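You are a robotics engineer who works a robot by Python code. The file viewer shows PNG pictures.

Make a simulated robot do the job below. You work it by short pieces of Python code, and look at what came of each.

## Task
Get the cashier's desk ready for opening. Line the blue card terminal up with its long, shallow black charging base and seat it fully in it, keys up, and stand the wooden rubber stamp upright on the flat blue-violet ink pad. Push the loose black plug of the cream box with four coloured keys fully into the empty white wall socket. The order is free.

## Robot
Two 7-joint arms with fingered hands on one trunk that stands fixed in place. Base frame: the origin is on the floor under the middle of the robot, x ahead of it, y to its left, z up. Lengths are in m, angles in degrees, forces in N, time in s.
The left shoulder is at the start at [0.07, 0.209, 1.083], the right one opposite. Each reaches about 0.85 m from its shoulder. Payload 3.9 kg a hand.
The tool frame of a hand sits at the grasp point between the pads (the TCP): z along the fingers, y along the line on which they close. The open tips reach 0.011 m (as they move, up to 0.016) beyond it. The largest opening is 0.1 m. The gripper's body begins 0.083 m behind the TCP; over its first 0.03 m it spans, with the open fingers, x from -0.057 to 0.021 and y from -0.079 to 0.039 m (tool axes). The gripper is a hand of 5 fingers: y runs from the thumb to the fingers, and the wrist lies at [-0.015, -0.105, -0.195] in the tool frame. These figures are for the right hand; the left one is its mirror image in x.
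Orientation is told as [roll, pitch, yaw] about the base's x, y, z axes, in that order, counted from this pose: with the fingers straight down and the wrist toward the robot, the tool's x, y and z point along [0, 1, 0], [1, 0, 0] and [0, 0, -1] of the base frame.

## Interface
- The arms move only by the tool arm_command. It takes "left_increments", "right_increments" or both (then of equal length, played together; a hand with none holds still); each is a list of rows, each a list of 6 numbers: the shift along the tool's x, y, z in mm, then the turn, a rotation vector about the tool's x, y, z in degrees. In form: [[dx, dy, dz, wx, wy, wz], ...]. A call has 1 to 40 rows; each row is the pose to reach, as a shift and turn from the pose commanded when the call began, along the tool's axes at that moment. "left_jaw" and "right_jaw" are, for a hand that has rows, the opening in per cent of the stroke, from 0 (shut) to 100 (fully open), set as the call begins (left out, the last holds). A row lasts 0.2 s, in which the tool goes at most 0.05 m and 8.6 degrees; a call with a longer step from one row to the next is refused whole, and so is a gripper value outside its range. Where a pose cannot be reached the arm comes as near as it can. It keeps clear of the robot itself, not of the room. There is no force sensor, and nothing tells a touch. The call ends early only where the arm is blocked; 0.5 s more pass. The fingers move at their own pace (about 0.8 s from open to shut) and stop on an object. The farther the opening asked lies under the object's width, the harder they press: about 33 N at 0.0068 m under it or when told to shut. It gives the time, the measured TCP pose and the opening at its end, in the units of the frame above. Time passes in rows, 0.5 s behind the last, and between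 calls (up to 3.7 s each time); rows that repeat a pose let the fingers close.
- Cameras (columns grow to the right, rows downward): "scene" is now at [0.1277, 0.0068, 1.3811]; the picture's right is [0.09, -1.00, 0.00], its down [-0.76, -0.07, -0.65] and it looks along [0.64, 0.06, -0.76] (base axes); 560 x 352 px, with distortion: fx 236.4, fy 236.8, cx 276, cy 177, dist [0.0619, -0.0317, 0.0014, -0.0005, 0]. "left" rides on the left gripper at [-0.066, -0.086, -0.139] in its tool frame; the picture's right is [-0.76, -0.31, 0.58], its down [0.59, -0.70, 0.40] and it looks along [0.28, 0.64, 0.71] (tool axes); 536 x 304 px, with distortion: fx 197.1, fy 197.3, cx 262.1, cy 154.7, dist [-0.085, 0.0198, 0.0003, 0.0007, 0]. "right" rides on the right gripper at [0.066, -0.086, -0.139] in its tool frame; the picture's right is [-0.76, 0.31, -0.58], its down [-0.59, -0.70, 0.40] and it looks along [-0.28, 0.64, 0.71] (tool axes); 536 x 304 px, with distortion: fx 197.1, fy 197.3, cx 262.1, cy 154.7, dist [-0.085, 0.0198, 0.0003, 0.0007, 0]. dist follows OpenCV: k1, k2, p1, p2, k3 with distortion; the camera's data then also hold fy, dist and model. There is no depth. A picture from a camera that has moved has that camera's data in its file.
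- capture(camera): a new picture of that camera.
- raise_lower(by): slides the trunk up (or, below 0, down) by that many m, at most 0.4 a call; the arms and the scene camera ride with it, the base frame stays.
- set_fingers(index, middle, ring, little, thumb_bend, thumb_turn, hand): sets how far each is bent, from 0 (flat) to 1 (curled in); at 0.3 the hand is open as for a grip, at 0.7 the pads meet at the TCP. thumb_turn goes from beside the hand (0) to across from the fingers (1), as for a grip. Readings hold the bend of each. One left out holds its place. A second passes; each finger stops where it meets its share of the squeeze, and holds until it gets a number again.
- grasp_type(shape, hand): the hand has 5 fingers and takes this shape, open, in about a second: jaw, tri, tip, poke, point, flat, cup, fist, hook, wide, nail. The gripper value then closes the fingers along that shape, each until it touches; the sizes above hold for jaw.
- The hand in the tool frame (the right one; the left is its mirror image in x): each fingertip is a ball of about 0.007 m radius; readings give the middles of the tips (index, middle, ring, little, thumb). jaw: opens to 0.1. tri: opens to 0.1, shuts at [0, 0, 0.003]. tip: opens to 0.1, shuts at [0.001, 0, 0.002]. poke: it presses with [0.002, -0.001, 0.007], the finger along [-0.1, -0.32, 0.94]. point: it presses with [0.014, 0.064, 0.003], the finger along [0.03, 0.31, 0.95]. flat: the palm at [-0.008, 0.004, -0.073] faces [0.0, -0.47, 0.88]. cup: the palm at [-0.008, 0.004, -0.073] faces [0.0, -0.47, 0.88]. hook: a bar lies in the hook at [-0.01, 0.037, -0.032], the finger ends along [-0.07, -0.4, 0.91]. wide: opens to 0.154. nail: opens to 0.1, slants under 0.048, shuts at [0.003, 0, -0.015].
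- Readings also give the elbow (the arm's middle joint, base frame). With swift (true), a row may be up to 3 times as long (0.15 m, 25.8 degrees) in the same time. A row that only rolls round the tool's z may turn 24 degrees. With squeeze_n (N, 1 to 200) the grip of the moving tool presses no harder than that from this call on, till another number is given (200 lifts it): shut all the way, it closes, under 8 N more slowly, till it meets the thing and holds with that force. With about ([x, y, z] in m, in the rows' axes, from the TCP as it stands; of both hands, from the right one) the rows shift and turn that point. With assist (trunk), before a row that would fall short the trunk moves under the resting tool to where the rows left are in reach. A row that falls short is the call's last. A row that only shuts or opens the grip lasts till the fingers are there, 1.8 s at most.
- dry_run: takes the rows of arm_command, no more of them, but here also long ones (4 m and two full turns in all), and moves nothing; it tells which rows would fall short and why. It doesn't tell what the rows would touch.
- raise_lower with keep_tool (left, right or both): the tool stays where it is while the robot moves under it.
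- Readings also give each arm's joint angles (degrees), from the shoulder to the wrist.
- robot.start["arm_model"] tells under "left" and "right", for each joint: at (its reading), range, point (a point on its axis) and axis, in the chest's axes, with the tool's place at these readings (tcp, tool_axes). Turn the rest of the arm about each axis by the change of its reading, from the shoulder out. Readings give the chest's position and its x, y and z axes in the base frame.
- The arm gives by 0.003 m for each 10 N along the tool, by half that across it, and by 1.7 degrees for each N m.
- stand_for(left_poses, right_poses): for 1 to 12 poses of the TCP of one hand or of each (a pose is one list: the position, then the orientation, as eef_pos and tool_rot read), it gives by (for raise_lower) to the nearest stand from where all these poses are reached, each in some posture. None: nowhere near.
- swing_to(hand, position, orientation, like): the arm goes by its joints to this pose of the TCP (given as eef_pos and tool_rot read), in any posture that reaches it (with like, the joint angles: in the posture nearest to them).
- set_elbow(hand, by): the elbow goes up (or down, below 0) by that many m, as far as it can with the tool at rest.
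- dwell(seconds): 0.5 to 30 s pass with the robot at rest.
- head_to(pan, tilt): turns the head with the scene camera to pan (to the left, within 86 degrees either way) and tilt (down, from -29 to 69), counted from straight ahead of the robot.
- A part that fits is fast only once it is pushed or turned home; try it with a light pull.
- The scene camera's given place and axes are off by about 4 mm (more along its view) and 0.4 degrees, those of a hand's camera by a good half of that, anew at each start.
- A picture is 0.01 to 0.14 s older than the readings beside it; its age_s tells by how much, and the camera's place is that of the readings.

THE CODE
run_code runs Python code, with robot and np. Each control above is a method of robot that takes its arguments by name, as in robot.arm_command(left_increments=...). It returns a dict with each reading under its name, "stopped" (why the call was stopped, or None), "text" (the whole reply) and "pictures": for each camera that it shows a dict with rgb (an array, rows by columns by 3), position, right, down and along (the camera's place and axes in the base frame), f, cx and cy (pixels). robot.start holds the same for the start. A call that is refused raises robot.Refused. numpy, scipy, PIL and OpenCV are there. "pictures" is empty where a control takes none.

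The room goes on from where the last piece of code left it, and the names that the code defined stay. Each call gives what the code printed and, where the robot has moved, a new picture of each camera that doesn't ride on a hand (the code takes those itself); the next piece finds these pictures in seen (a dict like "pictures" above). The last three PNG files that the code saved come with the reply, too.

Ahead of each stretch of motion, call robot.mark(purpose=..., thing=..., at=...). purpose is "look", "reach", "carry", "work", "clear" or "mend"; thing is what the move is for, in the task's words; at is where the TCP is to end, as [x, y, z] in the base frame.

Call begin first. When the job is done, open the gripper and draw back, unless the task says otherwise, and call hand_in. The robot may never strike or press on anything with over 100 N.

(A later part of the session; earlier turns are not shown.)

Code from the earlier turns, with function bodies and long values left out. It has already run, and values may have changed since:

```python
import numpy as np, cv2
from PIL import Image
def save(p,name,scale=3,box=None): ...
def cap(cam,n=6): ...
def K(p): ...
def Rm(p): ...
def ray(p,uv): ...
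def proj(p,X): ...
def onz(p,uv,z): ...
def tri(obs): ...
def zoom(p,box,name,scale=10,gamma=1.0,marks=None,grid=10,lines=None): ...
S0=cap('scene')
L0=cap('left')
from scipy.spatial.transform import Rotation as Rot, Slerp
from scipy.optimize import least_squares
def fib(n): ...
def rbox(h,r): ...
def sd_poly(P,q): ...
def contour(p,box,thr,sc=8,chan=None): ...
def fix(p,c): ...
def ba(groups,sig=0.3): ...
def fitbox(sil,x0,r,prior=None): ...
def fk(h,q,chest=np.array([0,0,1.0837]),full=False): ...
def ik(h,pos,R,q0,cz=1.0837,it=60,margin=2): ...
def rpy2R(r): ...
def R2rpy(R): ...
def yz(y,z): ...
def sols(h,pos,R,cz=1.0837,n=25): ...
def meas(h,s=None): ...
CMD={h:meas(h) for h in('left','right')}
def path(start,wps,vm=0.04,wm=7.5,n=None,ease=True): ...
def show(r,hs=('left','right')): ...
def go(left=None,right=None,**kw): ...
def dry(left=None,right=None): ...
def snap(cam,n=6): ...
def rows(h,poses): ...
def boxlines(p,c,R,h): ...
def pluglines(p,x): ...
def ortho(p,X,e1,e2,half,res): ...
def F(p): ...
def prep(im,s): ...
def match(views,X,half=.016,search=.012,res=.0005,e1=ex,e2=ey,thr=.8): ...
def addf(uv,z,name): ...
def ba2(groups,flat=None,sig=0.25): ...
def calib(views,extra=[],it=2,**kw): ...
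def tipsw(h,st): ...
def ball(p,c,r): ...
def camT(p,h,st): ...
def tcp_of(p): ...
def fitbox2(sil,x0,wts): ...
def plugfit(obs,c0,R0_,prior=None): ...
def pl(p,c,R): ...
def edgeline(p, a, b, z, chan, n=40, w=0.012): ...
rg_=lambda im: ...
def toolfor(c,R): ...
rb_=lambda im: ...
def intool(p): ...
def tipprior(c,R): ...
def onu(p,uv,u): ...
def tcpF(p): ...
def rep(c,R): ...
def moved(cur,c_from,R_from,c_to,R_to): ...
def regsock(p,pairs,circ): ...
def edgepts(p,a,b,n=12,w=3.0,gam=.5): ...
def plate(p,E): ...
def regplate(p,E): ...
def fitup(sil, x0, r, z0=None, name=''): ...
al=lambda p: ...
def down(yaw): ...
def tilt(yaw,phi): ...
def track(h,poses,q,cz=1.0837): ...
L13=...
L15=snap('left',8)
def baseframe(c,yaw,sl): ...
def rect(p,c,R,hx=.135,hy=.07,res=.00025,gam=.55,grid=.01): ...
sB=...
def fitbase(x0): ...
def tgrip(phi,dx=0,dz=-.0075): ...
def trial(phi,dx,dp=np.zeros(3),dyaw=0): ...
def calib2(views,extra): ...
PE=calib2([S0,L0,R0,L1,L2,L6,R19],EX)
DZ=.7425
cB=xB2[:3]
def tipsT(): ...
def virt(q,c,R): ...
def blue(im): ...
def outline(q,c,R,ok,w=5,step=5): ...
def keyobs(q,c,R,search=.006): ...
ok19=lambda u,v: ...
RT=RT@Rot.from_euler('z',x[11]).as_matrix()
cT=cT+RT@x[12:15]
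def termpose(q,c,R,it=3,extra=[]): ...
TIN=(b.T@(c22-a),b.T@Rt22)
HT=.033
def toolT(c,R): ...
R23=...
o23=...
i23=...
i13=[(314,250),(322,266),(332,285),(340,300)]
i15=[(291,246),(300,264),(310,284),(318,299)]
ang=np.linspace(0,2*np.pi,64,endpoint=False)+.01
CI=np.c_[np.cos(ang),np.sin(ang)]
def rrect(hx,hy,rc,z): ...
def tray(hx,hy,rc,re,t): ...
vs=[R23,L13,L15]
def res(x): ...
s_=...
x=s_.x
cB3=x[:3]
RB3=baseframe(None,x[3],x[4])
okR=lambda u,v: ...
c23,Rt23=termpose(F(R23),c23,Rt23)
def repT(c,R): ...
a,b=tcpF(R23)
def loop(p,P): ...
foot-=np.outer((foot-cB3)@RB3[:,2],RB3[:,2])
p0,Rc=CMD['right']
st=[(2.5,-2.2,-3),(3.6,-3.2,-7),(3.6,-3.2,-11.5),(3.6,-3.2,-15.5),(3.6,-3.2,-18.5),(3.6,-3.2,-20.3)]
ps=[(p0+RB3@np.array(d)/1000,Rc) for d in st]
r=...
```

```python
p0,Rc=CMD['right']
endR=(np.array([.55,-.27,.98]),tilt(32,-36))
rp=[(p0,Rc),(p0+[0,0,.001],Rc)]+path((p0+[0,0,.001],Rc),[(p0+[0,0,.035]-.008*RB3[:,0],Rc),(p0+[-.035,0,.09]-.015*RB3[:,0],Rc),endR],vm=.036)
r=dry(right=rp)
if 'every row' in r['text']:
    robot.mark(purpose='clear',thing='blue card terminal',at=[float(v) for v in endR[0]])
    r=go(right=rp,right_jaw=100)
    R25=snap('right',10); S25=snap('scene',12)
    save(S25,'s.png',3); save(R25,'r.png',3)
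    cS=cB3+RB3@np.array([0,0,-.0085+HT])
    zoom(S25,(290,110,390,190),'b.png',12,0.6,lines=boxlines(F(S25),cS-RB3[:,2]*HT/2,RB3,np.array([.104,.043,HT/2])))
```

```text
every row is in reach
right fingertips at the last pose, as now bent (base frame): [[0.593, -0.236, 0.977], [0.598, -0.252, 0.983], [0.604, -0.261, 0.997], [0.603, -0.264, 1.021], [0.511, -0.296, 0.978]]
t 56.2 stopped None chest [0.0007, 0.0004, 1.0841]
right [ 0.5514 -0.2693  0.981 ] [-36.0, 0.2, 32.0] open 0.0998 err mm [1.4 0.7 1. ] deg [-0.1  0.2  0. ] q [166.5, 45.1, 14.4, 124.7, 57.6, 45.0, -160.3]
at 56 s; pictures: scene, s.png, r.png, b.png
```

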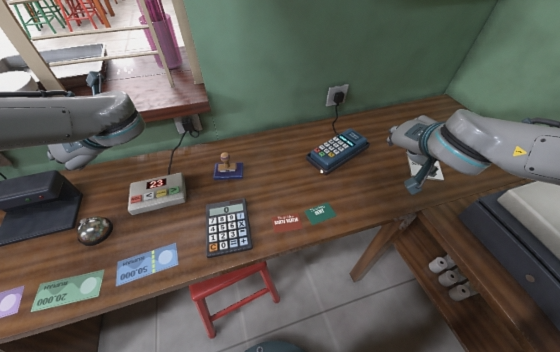

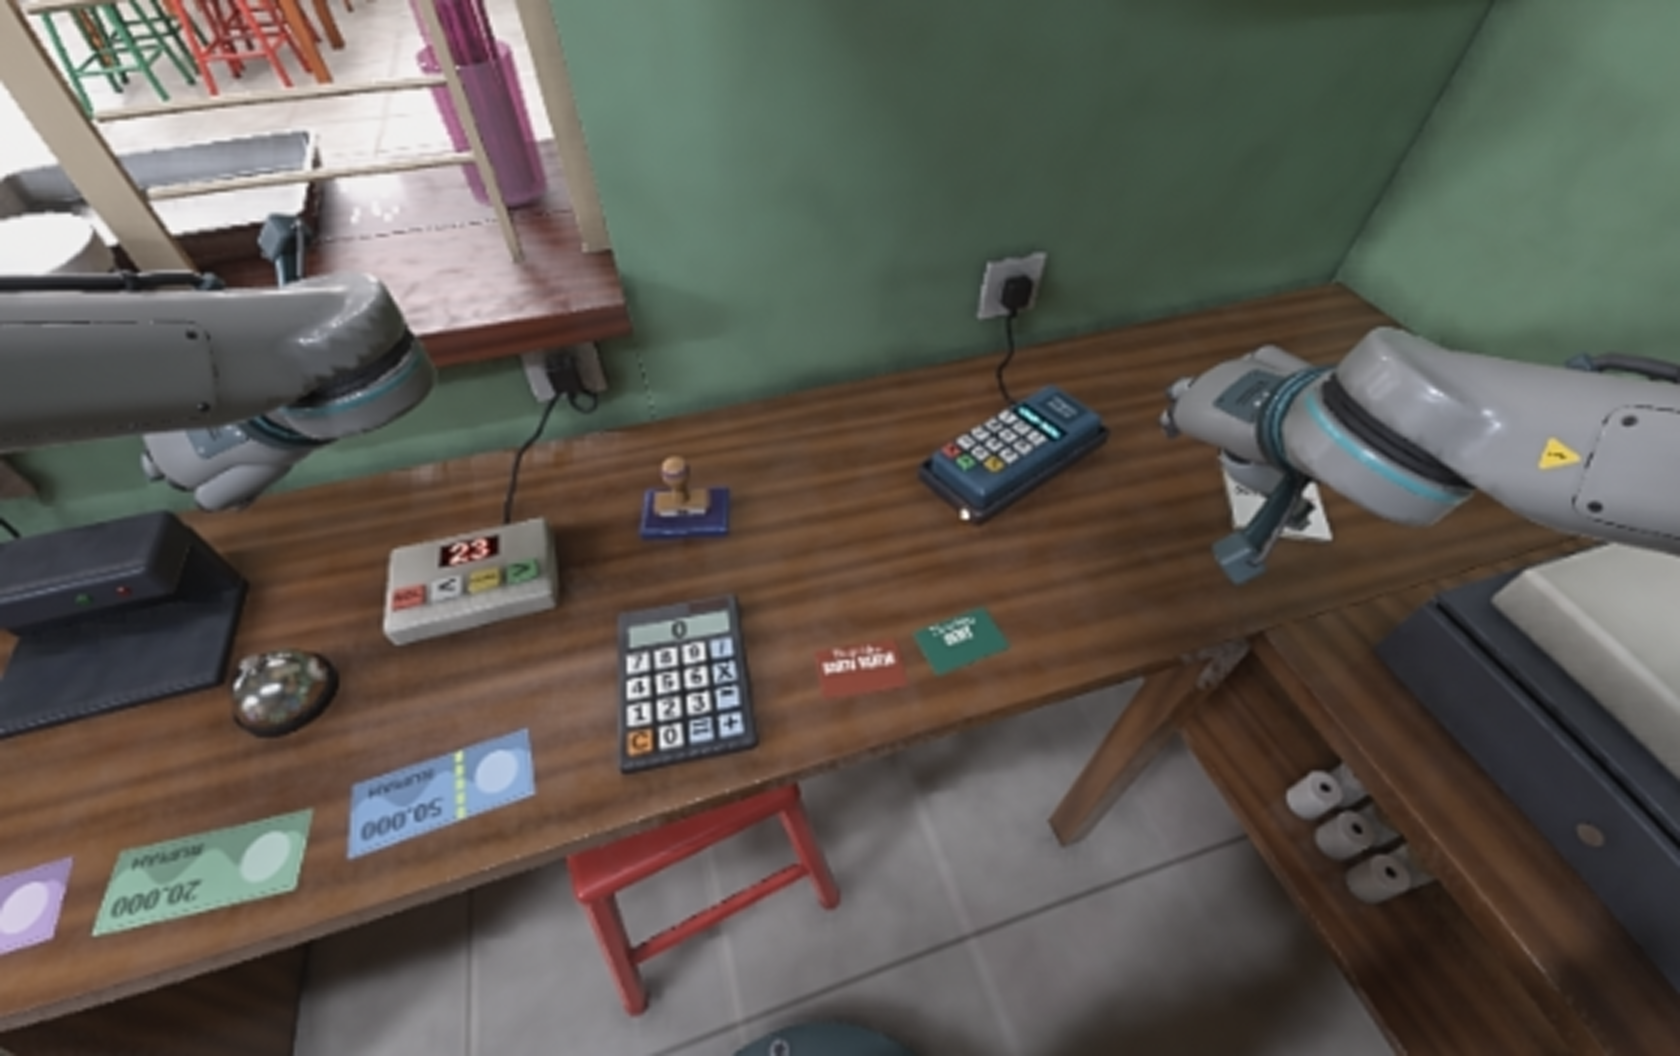

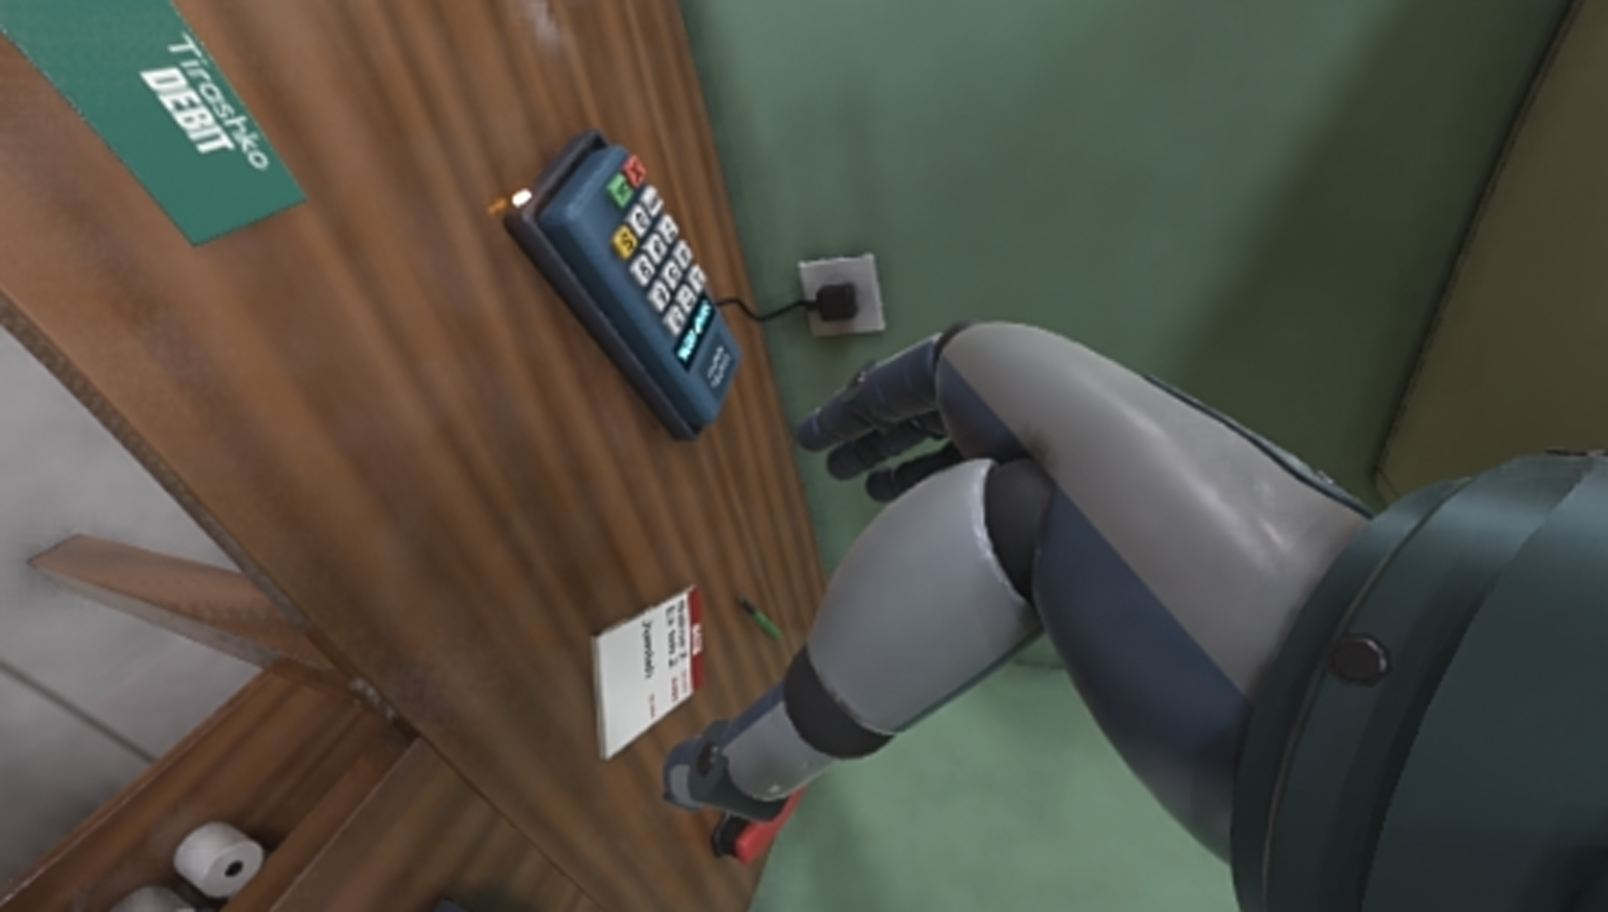

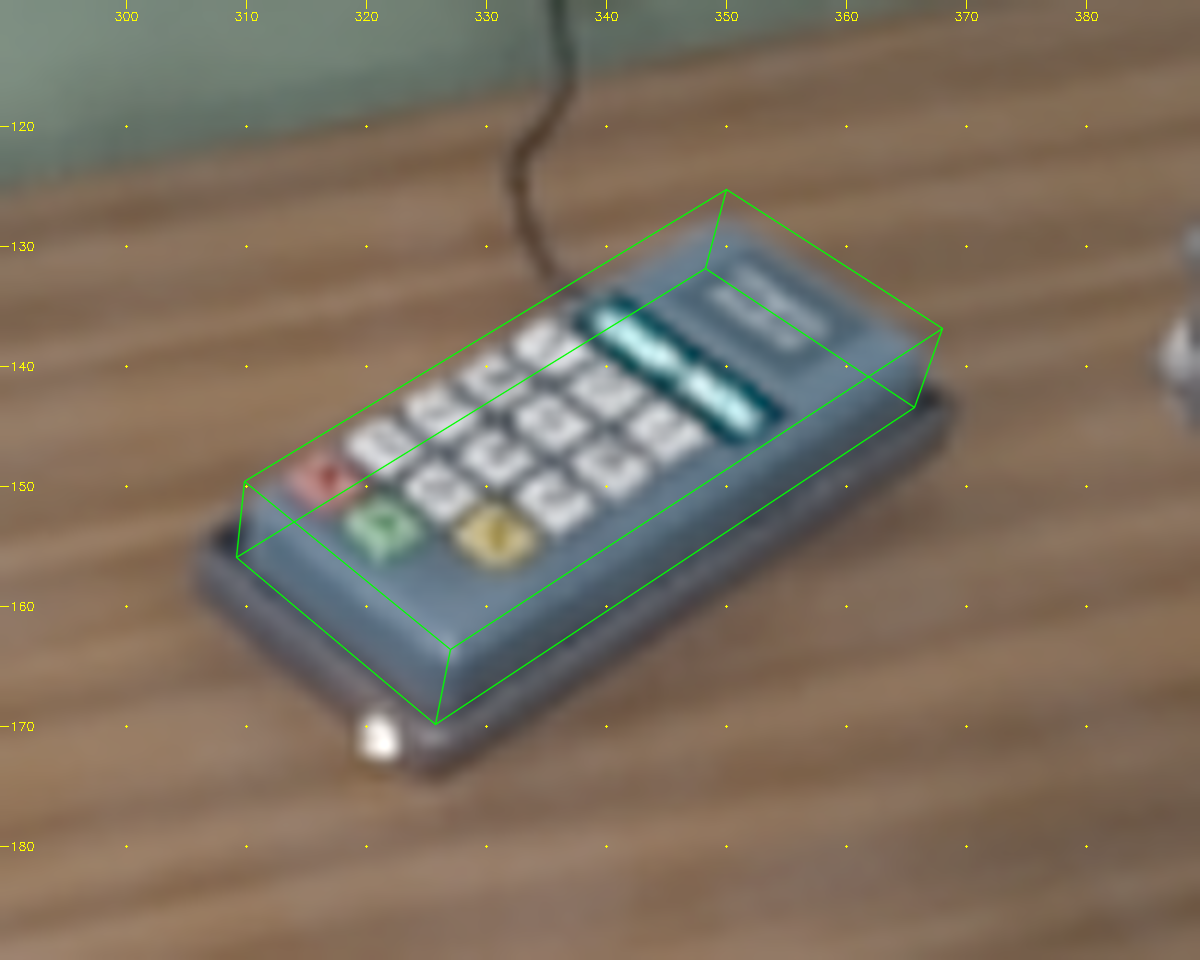

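```python
zoom(R25,(155,35,260,155),'a.png',9,0.65,grid=20,lines=boxlines(F(R25),cS-RB3[:,2]*HT/2,RB3,np.array([.104,.043,HT/2])))
D=np.abs(S25['rgb'].astype(int)-S0['rgb'].astype(int)).max(2)
save(np.clip(D*3,0,255).astype(np.uint8),'d.png',3)
q=F(R25); v=virt(q,cS,RB3)
im=np.vstack([rect(L0,cT,RT,gam=.7),rect(v,cT,RT,gam=.7)]); Image.fromarray(np.rot90(im).copy()).save('b.png')
```

```text
at 56 s; pictures: a.png, d.png, b.png
```

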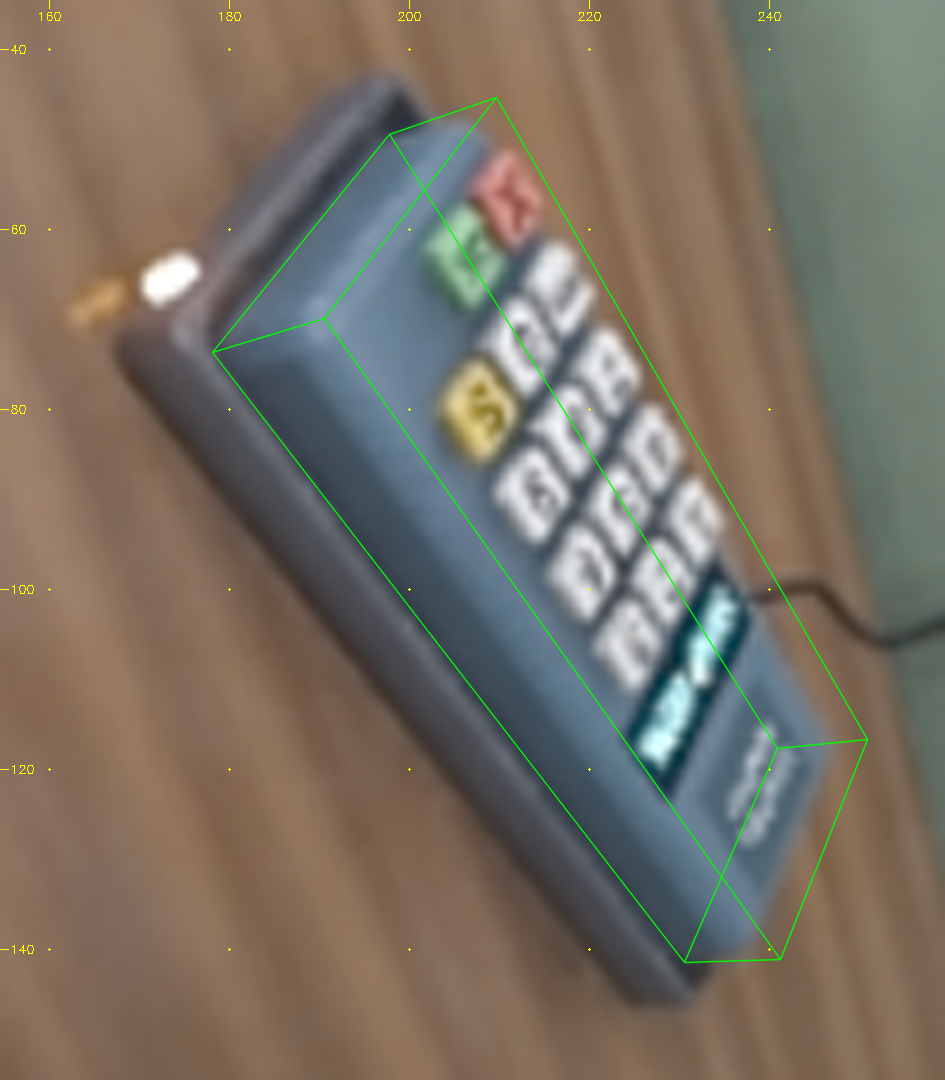

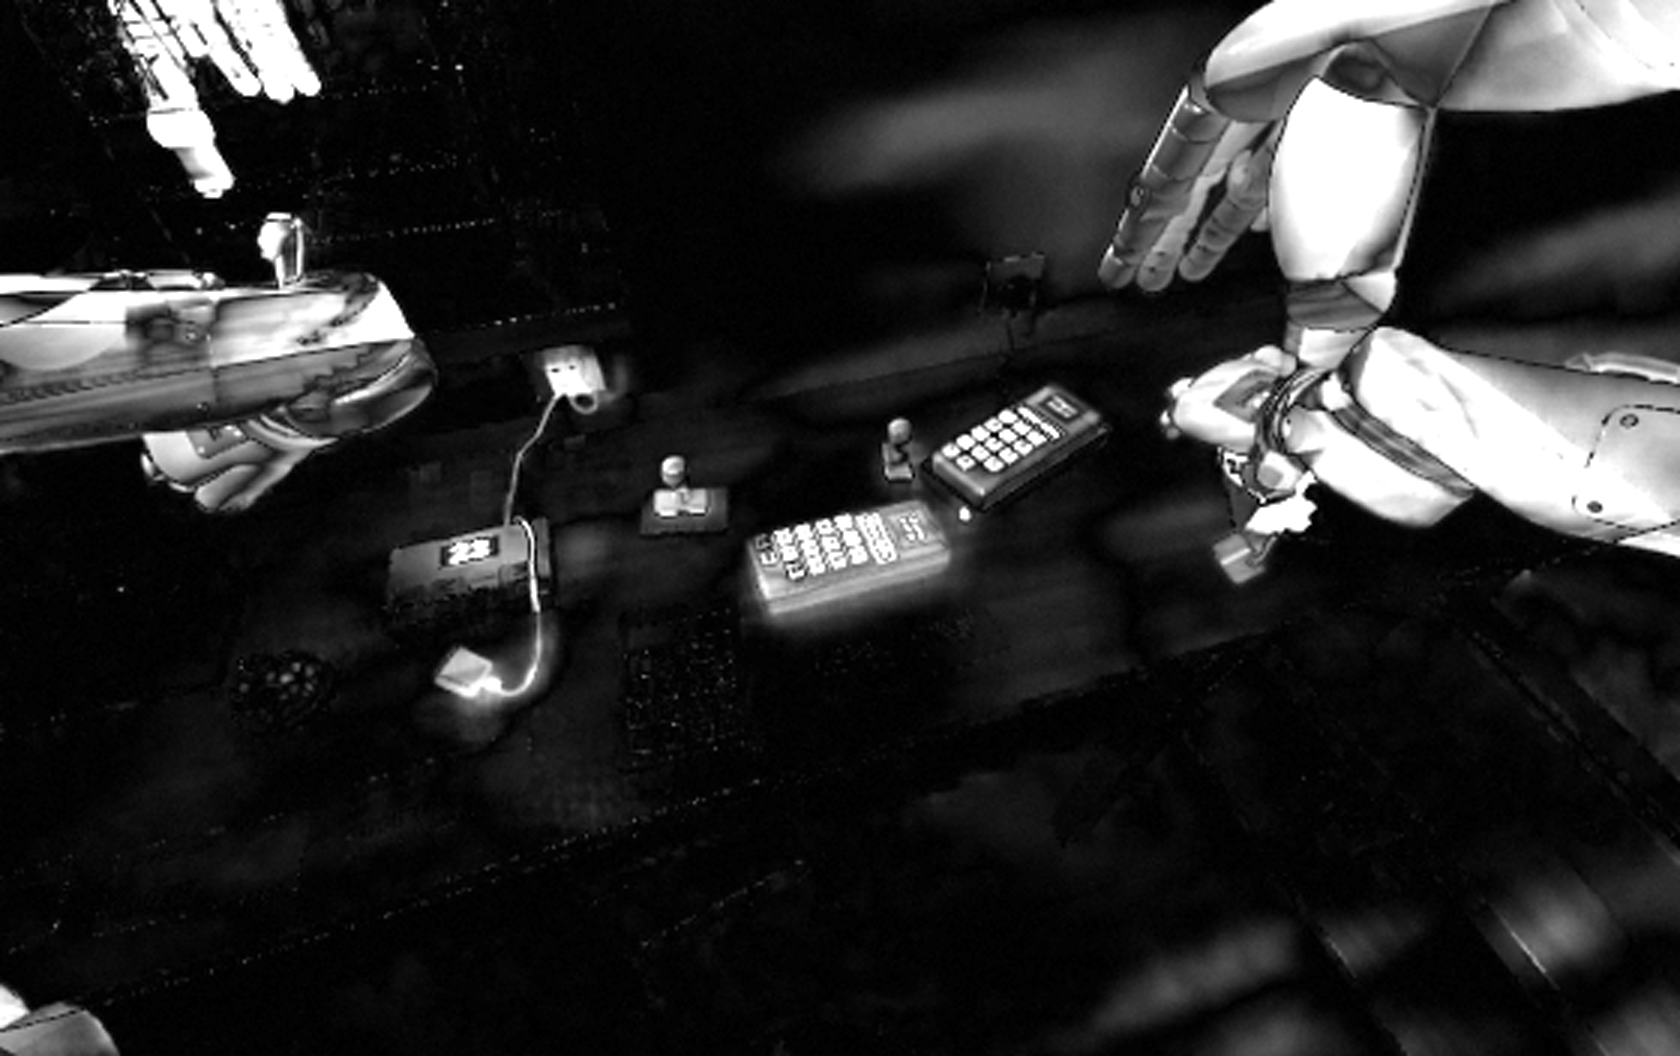

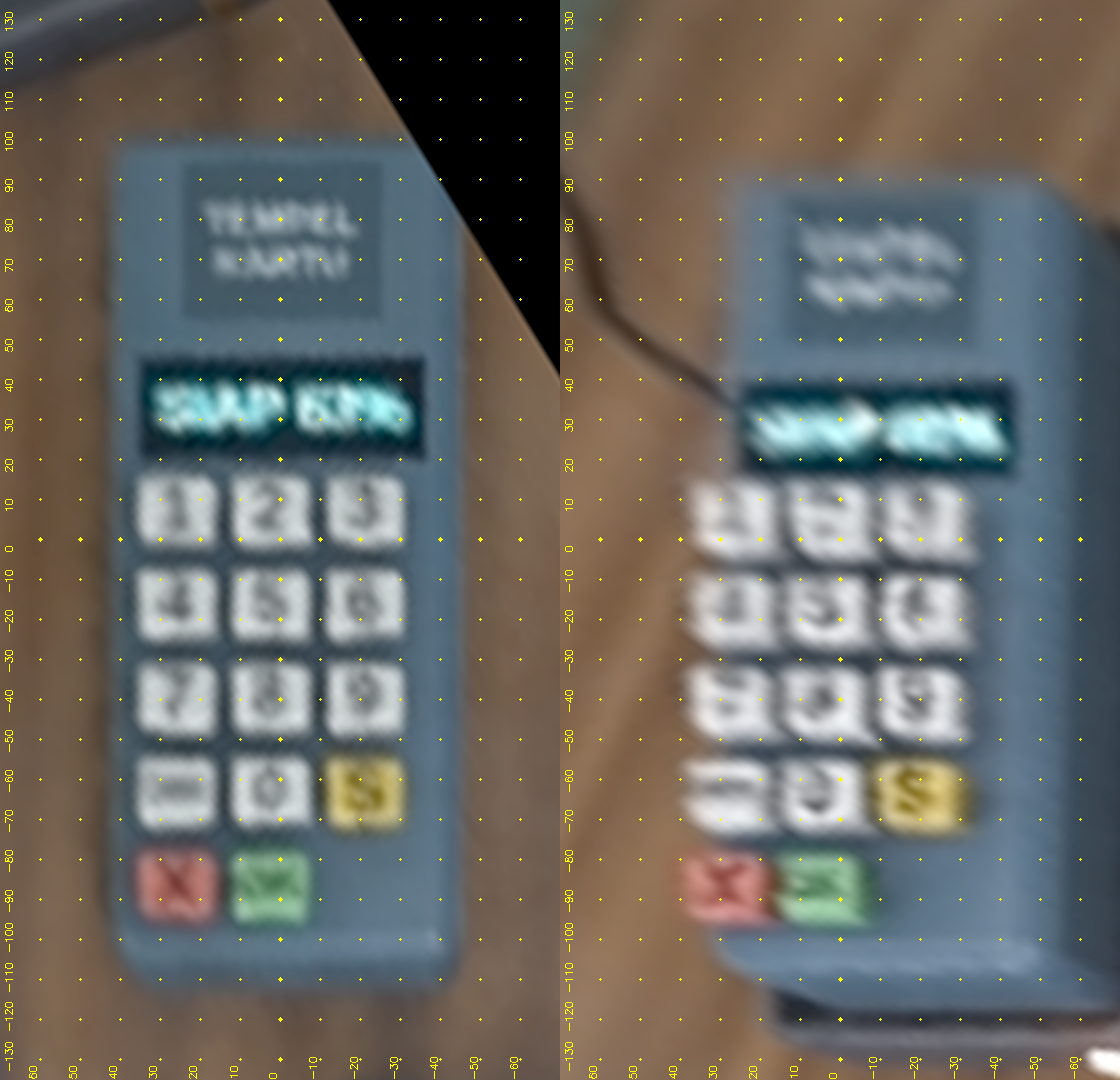

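Request:
hand_in()

```text
Handed in.
```

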